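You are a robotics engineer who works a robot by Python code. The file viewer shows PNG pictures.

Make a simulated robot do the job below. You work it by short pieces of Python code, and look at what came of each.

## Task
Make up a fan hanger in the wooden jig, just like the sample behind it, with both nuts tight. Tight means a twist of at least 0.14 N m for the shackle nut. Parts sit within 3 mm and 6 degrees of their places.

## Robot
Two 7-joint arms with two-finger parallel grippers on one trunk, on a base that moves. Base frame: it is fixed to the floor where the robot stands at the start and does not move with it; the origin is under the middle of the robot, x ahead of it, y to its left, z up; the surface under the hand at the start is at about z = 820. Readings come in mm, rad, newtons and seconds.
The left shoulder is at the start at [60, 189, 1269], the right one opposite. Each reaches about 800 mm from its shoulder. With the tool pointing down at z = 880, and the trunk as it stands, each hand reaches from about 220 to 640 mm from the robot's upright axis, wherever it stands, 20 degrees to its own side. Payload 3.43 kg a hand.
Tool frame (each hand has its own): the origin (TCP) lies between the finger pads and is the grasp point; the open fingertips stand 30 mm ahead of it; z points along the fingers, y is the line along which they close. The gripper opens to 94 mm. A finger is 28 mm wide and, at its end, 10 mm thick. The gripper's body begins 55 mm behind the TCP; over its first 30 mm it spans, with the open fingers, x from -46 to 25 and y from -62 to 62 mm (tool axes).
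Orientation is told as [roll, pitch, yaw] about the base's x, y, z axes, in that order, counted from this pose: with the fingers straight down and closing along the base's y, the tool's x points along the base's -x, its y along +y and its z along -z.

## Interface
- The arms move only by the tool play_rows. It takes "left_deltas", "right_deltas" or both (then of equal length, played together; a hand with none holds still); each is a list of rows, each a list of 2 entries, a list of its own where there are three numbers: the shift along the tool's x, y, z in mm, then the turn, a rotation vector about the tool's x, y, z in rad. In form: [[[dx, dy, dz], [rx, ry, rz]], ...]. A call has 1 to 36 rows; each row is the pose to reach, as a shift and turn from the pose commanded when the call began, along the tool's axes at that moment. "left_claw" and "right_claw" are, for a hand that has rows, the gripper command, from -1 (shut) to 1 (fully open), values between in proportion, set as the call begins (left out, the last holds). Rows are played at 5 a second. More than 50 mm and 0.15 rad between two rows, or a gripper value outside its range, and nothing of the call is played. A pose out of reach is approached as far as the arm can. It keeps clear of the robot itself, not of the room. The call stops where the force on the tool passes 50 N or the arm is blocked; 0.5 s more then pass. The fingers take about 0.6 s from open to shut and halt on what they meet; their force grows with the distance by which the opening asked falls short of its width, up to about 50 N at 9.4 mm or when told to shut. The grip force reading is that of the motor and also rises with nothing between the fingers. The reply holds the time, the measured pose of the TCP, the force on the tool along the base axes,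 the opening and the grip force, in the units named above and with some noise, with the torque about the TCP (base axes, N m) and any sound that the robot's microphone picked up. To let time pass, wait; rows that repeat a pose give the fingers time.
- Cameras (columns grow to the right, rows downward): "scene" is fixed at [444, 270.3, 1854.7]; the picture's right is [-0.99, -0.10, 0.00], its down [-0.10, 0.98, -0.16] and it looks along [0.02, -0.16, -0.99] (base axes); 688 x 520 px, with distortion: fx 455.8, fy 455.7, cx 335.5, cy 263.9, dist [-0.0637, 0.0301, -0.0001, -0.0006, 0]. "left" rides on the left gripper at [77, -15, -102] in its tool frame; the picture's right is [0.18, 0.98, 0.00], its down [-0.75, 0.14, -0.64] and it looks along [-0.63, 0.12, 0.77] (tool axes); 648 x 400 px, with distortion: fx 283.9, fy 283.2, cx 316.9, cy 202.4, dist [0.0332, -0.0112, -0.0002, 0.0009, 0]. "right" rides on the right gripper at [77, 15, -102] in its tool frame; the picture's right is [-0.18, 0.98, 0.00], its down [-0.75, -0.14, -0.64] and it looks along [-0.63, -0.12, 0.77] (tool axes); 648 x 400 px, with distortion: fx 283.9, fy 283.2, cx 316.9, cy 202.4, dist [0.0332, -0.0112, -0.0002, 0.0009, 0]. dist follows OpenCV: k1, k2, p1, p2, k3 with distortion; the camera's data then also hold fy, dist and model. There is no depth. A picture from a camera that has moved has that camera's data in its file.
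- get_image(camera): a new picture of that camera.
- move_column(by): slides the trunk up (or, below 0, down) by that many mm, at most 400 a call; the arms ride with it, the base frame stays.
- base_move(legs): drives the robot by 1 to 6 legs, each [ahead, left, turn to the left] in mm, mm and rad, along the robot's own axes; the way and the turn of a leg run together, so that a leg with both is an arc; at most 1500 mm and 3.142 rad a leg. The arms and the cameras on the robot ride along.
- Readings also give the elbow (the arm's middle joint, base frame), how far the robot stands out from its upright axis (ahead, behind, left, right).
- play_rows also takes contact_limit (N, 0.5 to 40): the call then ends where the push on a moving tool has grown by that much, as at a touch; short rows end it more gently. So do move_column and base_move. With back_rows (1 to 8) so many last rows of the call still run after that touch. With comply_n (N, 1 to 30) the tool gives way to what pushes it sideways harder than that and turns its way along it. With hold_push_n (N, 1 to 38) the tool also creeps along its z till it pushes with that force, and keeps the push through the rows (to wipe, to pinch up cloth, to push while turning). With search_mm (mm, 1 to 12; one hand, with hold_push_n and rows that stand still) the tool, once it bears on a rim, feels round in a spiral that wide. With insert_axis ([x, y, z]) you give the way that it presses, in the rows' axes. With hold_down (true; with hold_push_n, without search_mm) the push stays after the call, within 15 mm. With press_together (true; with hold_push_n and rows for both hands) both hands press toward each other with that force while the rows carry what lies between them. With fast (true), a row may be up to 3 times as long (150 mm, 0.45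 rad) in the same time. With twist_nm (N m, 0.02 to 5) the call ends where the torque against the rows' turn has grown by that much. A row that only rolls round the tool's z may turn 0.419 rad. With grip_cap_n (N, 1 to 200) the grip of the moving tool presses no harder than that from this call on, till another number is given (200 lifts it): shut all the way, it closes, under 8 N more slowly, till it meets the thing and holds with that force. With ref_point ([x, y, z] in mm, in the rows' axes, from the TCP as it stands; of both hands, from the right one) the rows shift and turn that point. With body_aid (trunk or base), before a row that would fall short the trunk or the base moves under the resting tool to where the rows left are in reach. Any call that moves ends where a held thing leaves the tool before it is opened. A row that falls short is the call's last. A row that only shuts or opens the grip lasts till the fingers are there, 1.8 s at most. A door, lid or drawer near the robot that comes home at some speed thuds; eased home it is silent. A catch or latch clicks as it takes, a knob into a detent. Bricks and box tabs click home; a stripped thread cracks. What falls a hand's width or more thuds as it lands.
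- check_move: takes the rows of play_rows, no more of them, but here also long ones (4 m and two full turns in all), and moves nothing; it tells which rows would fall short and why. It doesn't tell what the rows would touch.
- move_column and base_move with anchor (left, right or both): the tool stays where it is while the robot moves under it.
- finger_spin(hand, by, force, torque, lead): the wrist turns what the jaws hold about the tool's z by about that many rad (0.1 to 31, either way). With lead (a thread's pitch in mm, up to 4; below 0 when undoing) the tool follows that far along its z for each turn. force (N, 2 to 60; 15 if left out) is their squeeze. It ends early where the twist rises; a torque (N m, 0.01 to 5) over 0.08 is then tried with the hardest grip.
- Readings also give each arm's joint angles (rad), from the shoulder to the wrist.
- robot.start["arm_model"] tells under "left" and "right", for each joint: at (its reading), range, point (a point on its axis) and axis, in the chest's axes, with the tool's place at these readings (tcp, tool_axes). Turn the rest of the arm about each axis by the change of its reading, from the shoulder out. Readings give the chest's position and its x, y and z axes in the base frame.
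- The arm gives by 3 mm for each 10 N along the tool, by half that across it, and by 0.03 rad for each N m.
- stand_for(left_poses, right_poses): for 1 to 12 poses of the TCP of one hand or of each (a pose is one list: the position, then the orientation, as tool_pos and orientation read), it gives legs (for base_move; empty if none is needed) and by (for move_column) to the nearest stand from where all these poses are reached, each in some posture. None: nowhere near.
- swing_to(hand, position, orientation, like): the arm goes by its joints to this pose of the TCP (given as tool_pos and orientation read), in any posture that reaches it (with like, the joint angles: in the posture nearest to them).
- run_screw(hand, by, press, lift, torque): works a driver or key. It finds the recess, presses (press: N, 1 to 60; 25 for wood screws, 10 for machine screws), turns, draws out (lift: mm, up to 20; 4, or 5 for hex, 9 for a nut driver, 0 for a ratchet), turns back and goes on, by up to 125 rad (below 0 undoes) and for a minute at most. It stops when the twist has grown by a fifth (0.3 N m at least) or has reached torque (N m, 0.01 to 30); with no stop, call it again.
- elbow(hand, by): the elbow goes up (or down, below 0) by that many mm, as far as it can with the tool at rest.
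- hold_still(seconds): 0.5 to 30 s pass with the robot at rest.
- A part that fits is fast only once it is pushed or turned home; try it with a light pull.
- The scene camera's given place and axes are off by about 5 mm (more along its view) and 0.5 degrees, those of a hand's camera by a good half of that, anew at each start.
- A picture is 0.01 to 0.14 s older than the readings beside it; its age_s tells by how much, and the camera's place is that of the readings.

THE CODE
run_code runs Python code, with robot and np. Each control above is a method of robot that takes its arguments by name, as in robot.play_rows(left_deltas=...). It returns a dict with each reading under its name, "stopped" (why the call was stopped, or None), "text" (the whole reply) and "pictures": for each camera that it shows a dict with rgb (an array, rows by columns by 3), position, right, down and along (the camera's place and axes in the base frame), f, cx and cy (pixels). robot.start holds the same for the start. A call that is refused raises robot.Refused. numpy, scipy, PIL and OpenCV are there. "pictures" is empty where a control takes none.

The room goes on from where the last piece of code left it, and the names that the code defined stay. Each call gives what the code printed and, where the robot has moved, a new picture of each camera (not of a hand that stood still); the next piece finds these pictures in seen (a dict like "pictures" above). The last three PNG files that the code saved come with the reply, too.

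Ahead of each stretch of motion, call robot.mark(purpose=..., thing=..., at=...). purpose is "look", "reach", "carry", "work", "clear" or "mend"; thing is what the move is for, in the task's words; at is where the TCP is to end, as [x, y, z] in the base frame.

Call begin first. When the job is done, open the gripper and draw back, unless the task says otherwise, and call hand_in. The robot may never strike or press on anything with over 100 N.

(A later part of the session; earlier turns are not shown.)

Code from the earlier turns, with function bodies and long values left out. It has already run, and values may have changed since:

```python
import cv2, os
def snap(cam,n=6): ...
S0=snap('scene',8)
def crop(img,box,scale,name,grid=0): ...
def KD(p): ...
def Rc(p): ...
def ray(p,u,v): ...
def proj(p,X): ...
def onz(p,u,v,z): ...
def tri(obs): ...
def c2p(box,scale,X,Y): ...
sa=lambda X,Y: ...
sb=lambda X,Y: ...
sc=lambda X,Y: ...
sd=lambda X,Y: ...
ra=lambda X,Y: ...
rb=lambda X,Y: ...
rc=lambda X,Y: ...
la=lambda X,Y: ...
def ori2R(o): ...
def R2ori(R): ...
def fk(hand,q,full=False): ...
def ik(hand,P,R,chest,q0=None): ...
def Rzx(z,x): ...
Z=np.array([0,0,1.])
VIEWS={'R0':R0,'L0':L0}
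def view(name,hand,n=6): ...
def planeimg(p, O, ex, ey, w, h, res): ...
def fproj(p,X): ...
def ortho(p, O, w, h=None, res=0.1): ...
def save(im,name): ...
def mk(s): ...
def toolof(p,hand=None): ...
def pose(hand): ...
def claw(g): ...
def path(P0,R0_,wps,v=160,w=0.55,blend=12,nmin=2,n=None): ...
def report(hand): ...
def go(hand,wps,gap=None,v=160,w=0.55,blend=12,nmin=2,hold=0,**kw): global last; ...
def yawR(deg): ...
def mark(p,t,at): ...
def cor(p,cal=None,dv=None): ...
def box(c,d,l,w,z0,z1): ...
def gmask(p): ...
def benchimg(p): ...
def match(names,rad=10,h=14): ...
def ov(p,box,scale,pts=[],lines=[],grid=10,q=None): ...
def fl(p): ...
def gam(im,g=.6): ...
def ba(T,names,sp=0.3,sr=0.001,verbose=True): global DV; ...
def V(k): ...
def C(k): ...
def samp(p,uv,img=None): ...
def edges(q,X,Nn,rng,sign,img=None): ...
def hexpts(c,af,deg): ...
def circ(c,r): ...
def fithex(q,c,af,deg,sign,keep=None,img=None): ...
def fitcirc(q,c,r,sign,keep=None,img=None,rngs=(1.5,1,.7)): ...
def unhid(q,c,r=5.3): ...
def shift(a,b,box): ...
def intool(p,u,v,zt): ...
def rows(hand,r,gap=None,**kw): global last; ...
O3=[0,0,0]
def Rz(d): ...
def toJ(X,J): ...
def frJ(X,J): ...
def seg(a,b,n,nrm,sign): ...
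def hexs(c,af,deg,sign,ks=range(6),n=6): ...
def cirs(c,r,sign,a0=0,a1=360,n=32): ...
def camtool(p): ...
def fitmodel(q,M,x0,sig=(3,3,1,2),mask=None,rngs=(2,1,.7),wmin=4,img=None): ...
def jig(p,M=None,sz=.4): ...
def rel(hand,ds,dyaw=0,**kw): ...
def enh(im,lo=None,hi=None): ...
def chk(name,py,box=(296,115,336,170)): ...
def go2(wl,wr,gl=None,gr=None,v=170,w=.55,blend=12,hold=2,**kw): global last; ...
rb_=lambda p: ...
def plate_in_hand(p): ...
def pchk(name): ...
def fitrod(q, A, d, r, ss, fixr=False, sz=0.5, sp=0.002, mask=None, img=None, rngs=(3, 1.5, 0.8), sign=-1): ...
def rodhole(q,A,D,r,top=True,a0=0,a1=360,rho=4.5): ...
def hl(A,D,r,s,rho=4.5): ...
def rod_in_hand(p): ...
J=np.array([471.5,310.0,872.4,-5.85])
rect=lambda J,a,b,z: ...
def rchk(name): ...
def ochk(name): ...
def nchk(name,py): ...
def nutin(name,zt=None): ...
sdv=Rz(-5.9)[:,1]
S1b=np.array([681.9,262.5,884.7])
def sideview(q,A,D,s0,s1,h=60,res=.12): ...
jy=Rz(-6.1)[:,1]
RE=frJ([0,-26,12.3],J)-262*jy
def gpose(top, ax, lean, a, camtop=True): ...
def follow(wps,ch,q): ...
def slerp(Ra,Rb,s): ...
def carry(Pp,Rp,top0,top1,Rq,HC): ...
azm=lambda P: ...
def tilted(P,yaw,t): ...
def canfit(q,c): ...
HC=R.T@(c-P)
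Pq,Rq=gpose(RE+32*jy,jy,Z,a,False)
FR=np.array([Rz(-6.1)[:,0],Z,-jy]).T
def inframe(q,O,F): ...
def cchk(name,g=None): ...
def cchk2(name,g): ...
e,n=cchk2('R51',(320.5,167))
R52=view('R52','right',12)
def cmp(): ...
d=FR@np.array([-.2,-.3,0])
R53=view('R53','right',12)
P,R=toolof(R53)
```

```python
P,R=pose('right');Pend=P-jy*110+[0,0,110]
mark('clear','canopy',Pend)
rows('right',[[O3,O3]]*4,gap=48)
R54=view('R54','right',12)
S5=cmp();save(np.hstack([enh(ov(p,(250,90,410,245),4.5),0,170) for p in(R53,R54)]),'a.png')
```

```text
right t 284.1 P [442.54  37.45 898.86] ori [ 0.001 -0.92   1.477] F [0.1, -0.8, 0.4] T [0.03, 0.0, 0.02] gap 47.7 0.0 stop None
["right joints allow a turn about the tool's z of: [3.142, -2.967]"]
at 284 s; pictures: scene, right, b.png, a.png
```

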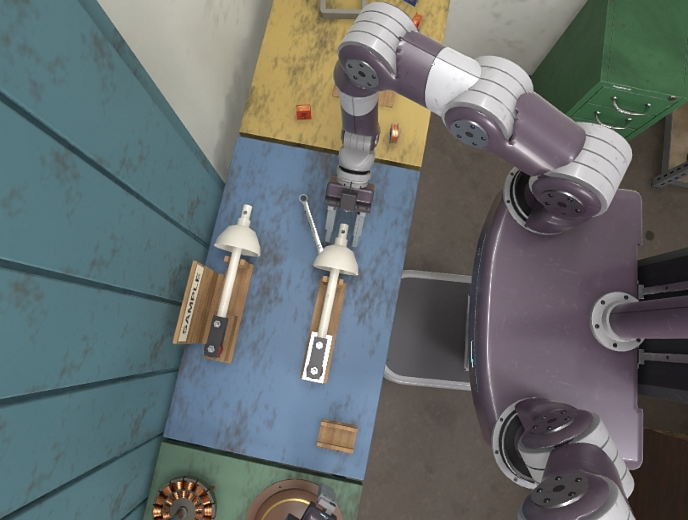

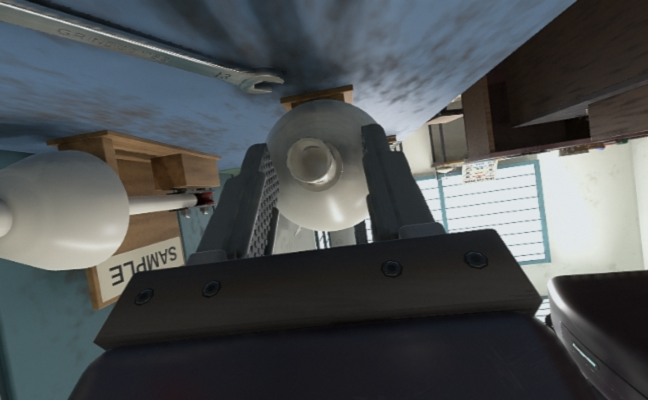

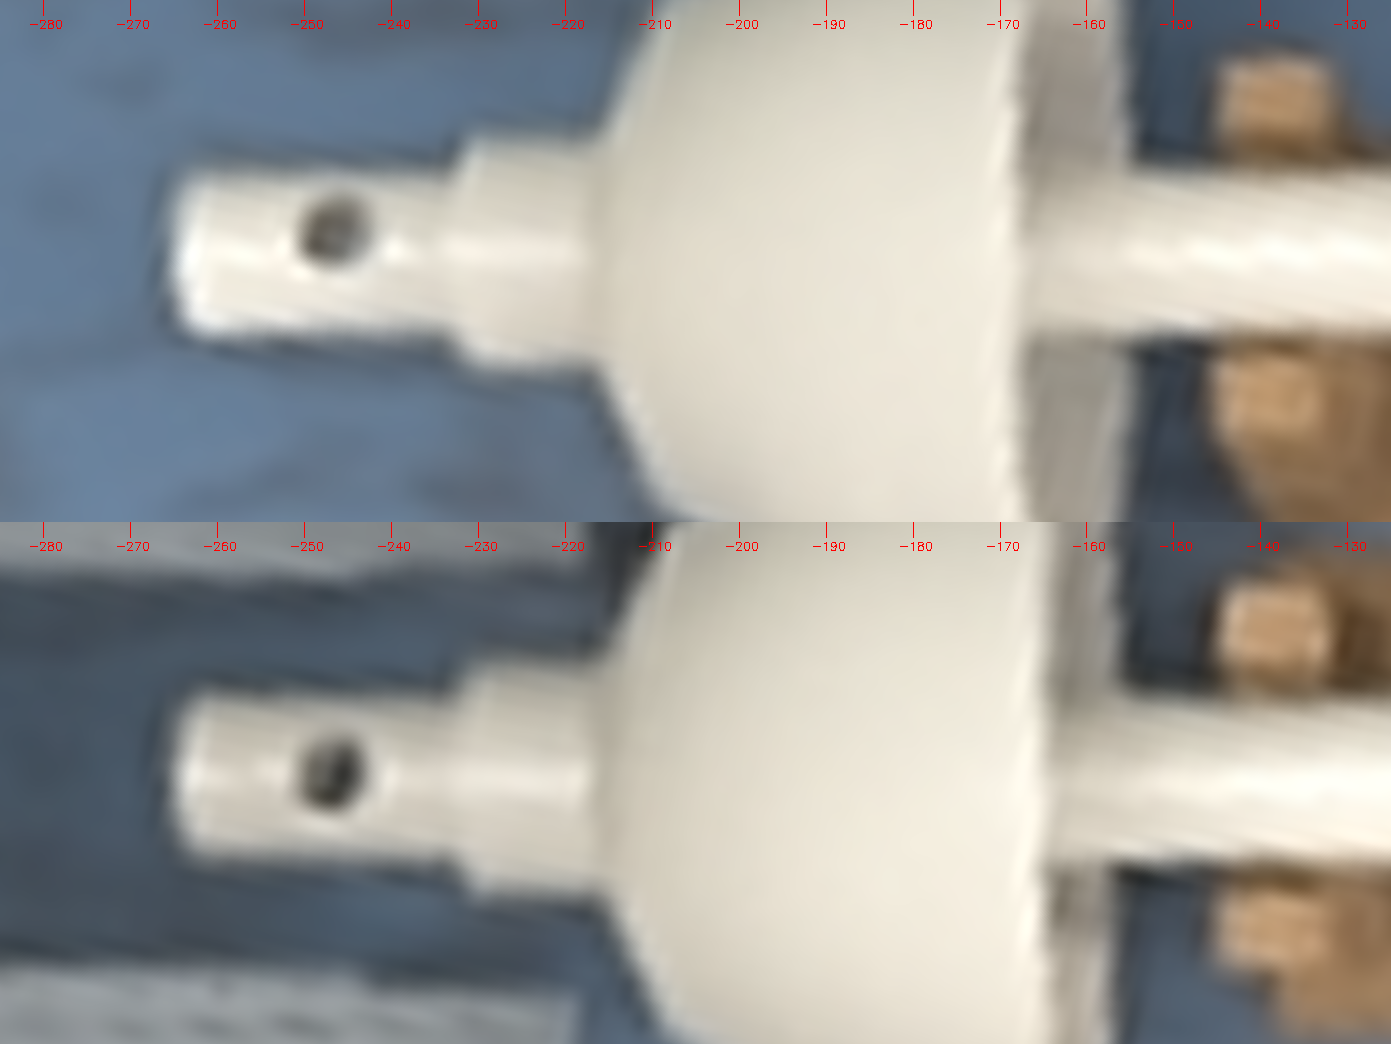

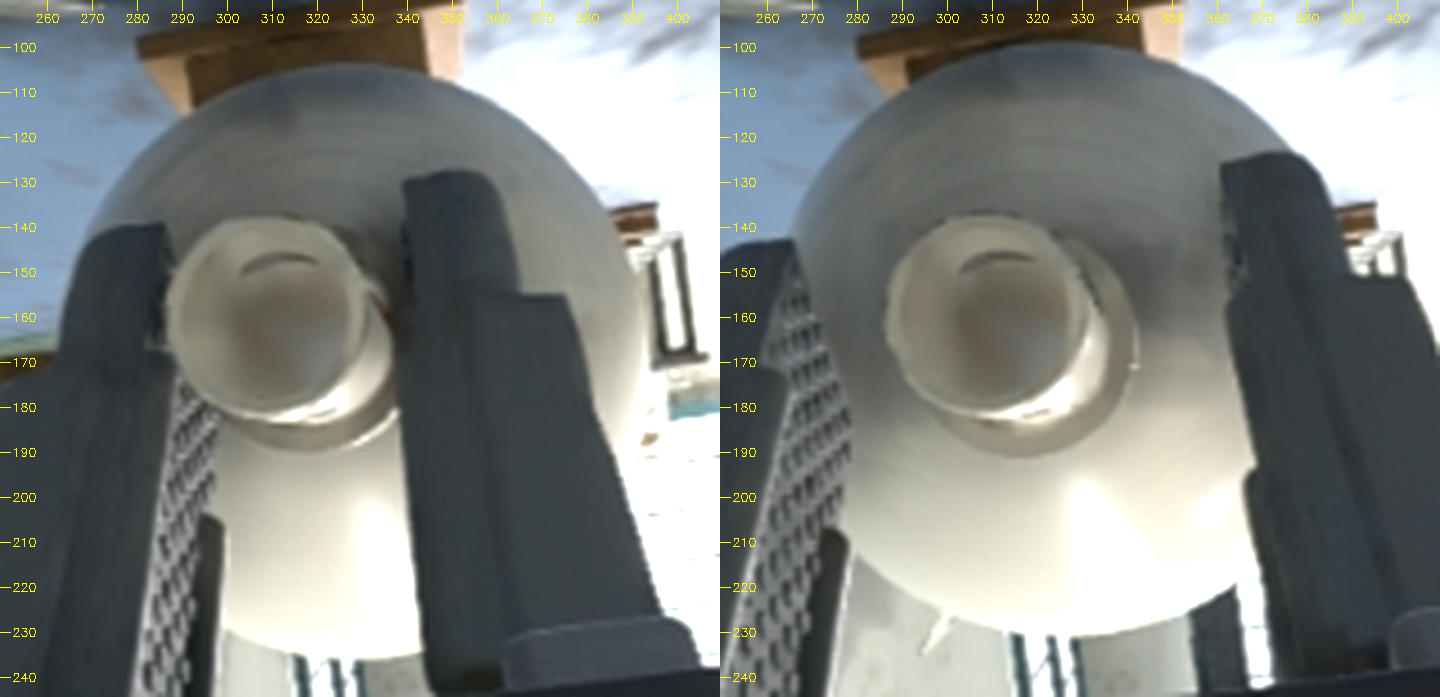

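```python
P,R=pose('right');w=[(P-R[:,2]*50,R),(Pend,R)]
print(robot.check_move(right_deltas=path(P,R,w,130,.5,10))['text'])
go('right',w,gap=94,v=130,blend=10,hold=1)
last=robot.hold_still(seconds=2)
S6=cmp();L24=view('L24','left',10);R55=view('R55','right',8)
qs=cor(S6);save(np.vstack([planeimg(qs,A-95*D+[0,0,8],D,np.cross(D,Z),380,125,.27) for A,D in((S1b,sdv),(frJ([0,-26,12.3],J),jy))]),'a.png')
save(np.hstack([gam(crop(L24['rgb'],(0,120,130,230),6,None),.8),crop(S0['rgb'],(230,0,450,220),3,None),crop(S6['rgb'],(230,0,450,220),3,None)]),'c.png')
```

```text
every row is in reach
right t 286.3 P [ 430.77  -71.63 1007.66] ori [-0.014 -0.922  1.489] F [-0.1, 0.2, 0.1] T [-0.01, 0.0, 0.02] gap 94.0 0.1 stop None
["right joints allow a turn about the tool's z of: [2.793, -3.142]"]
at 288 s; pictures: scene, right, b.png, a.png
```

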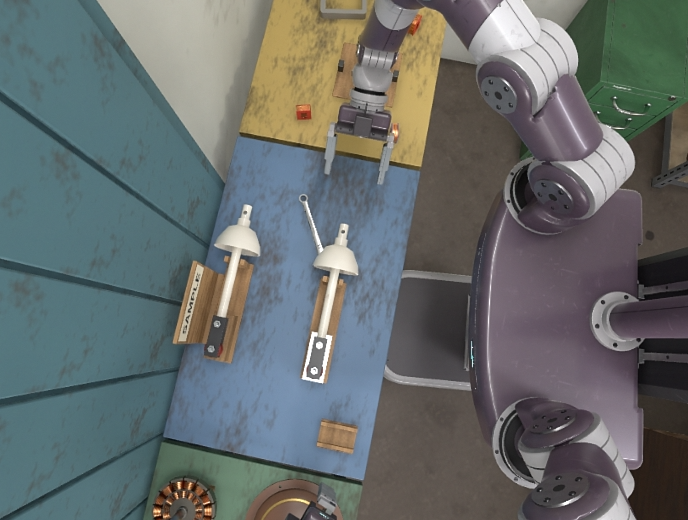

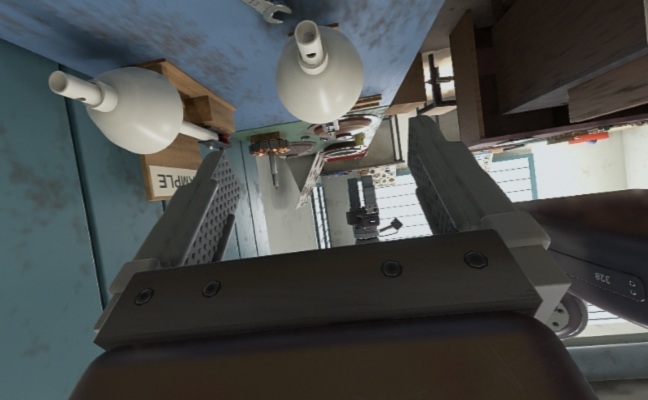

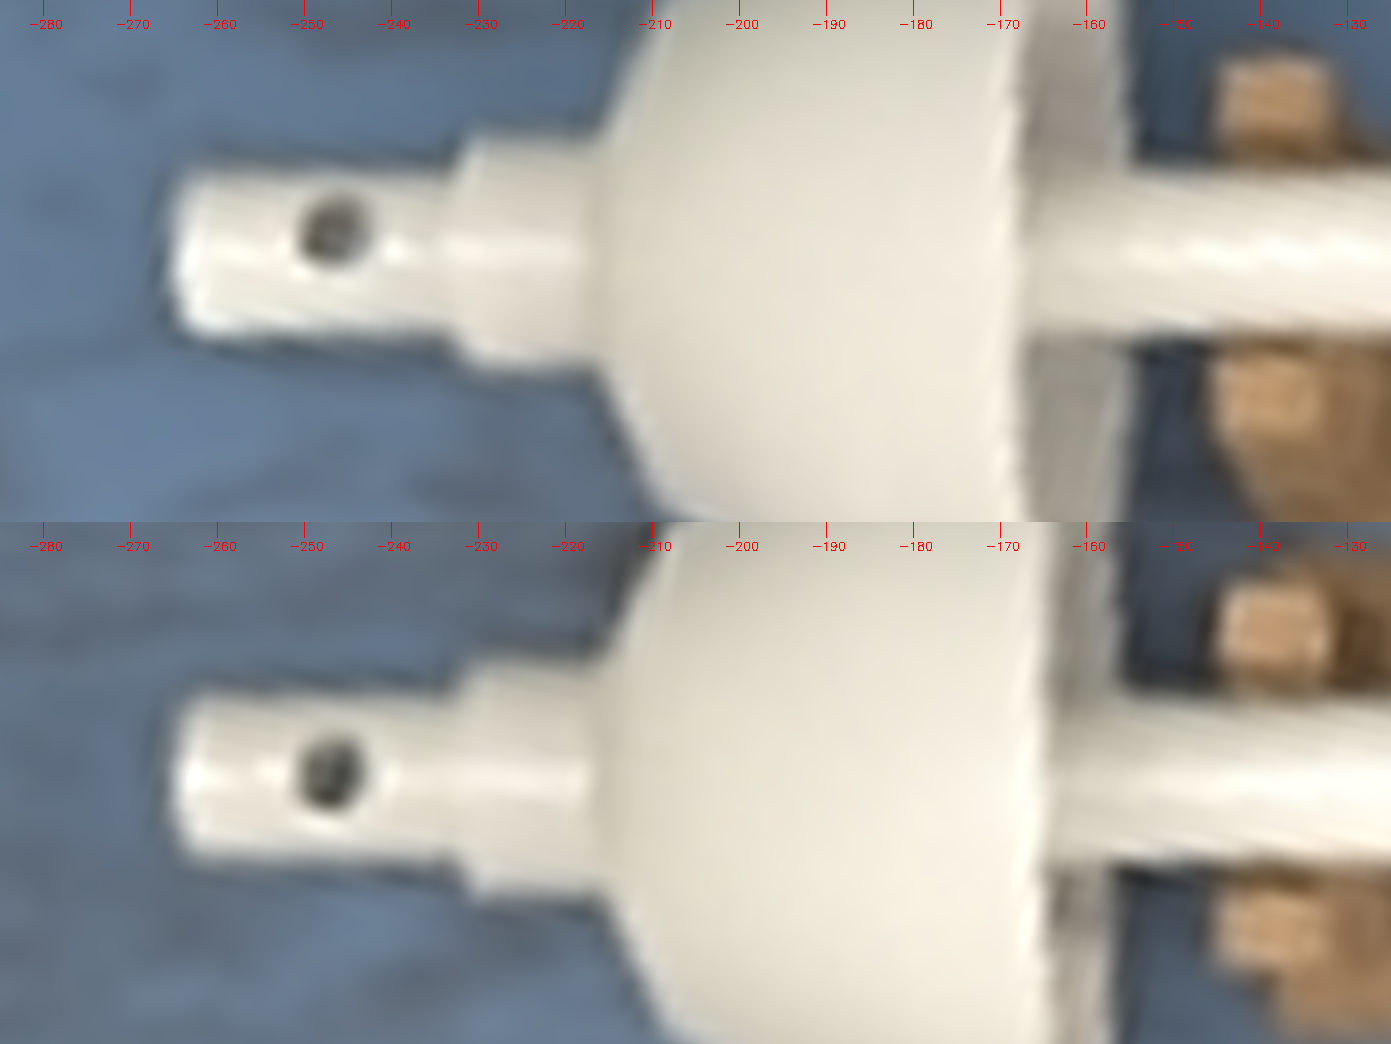

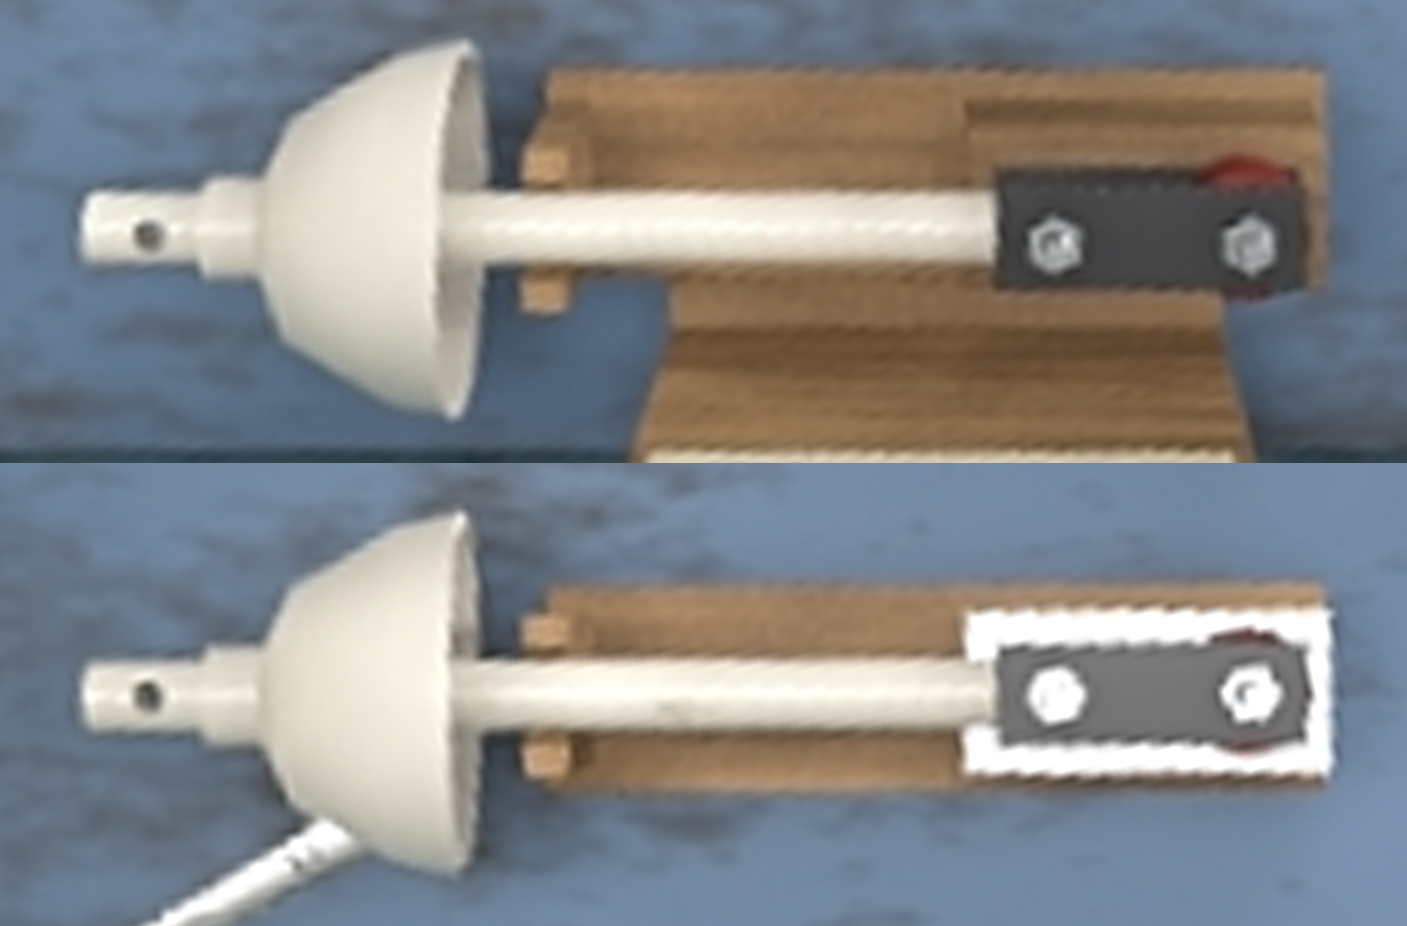

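View /workdir/runs/start0/c.png

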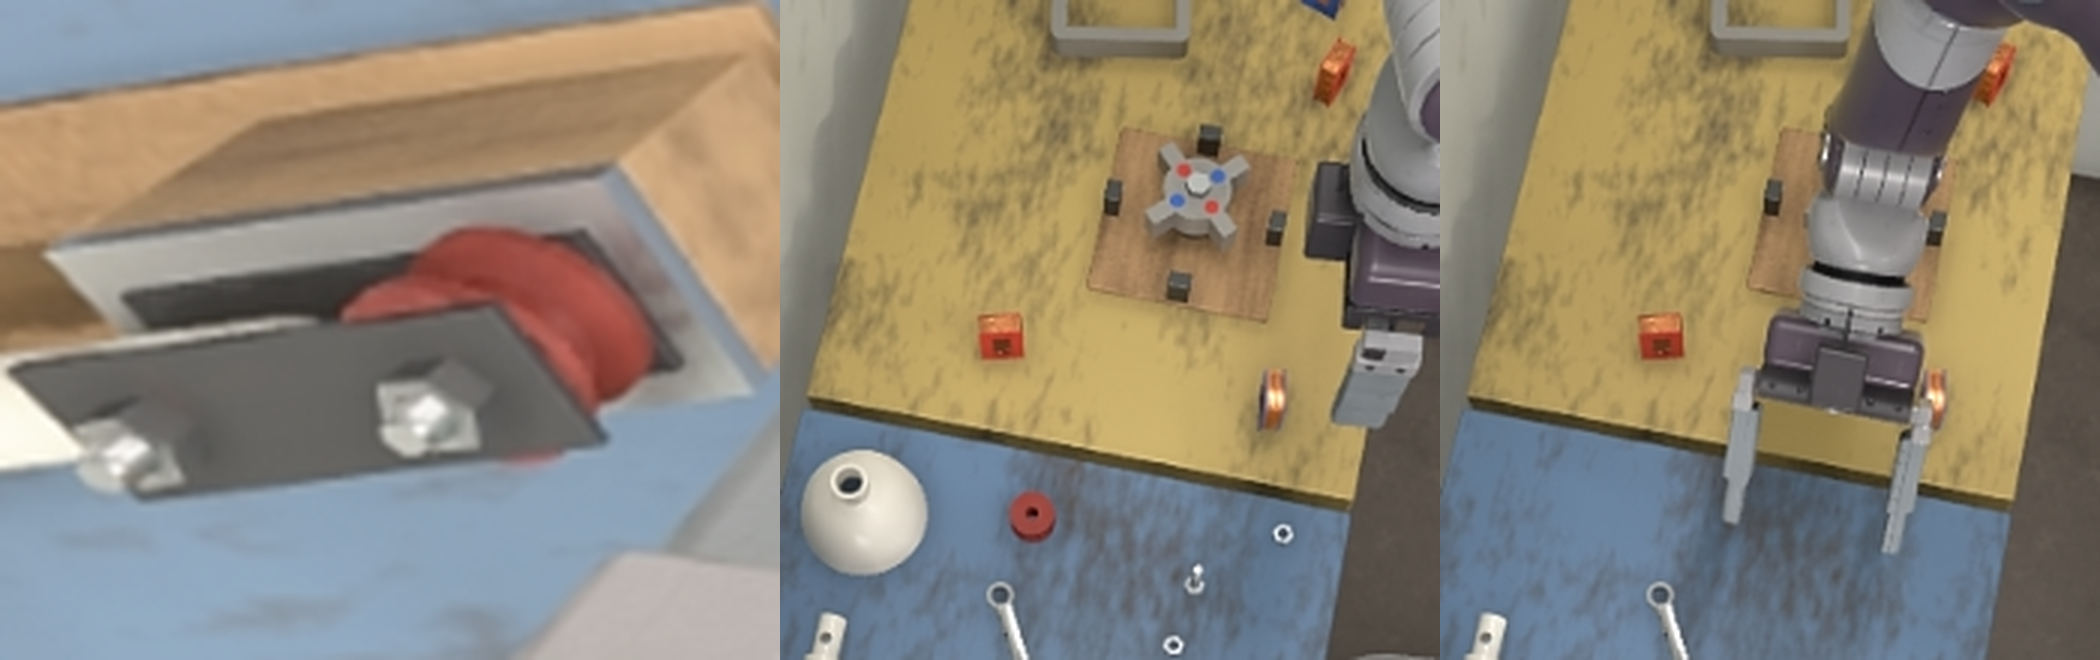

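Request:
hand_in()

```text
Handed in.
```

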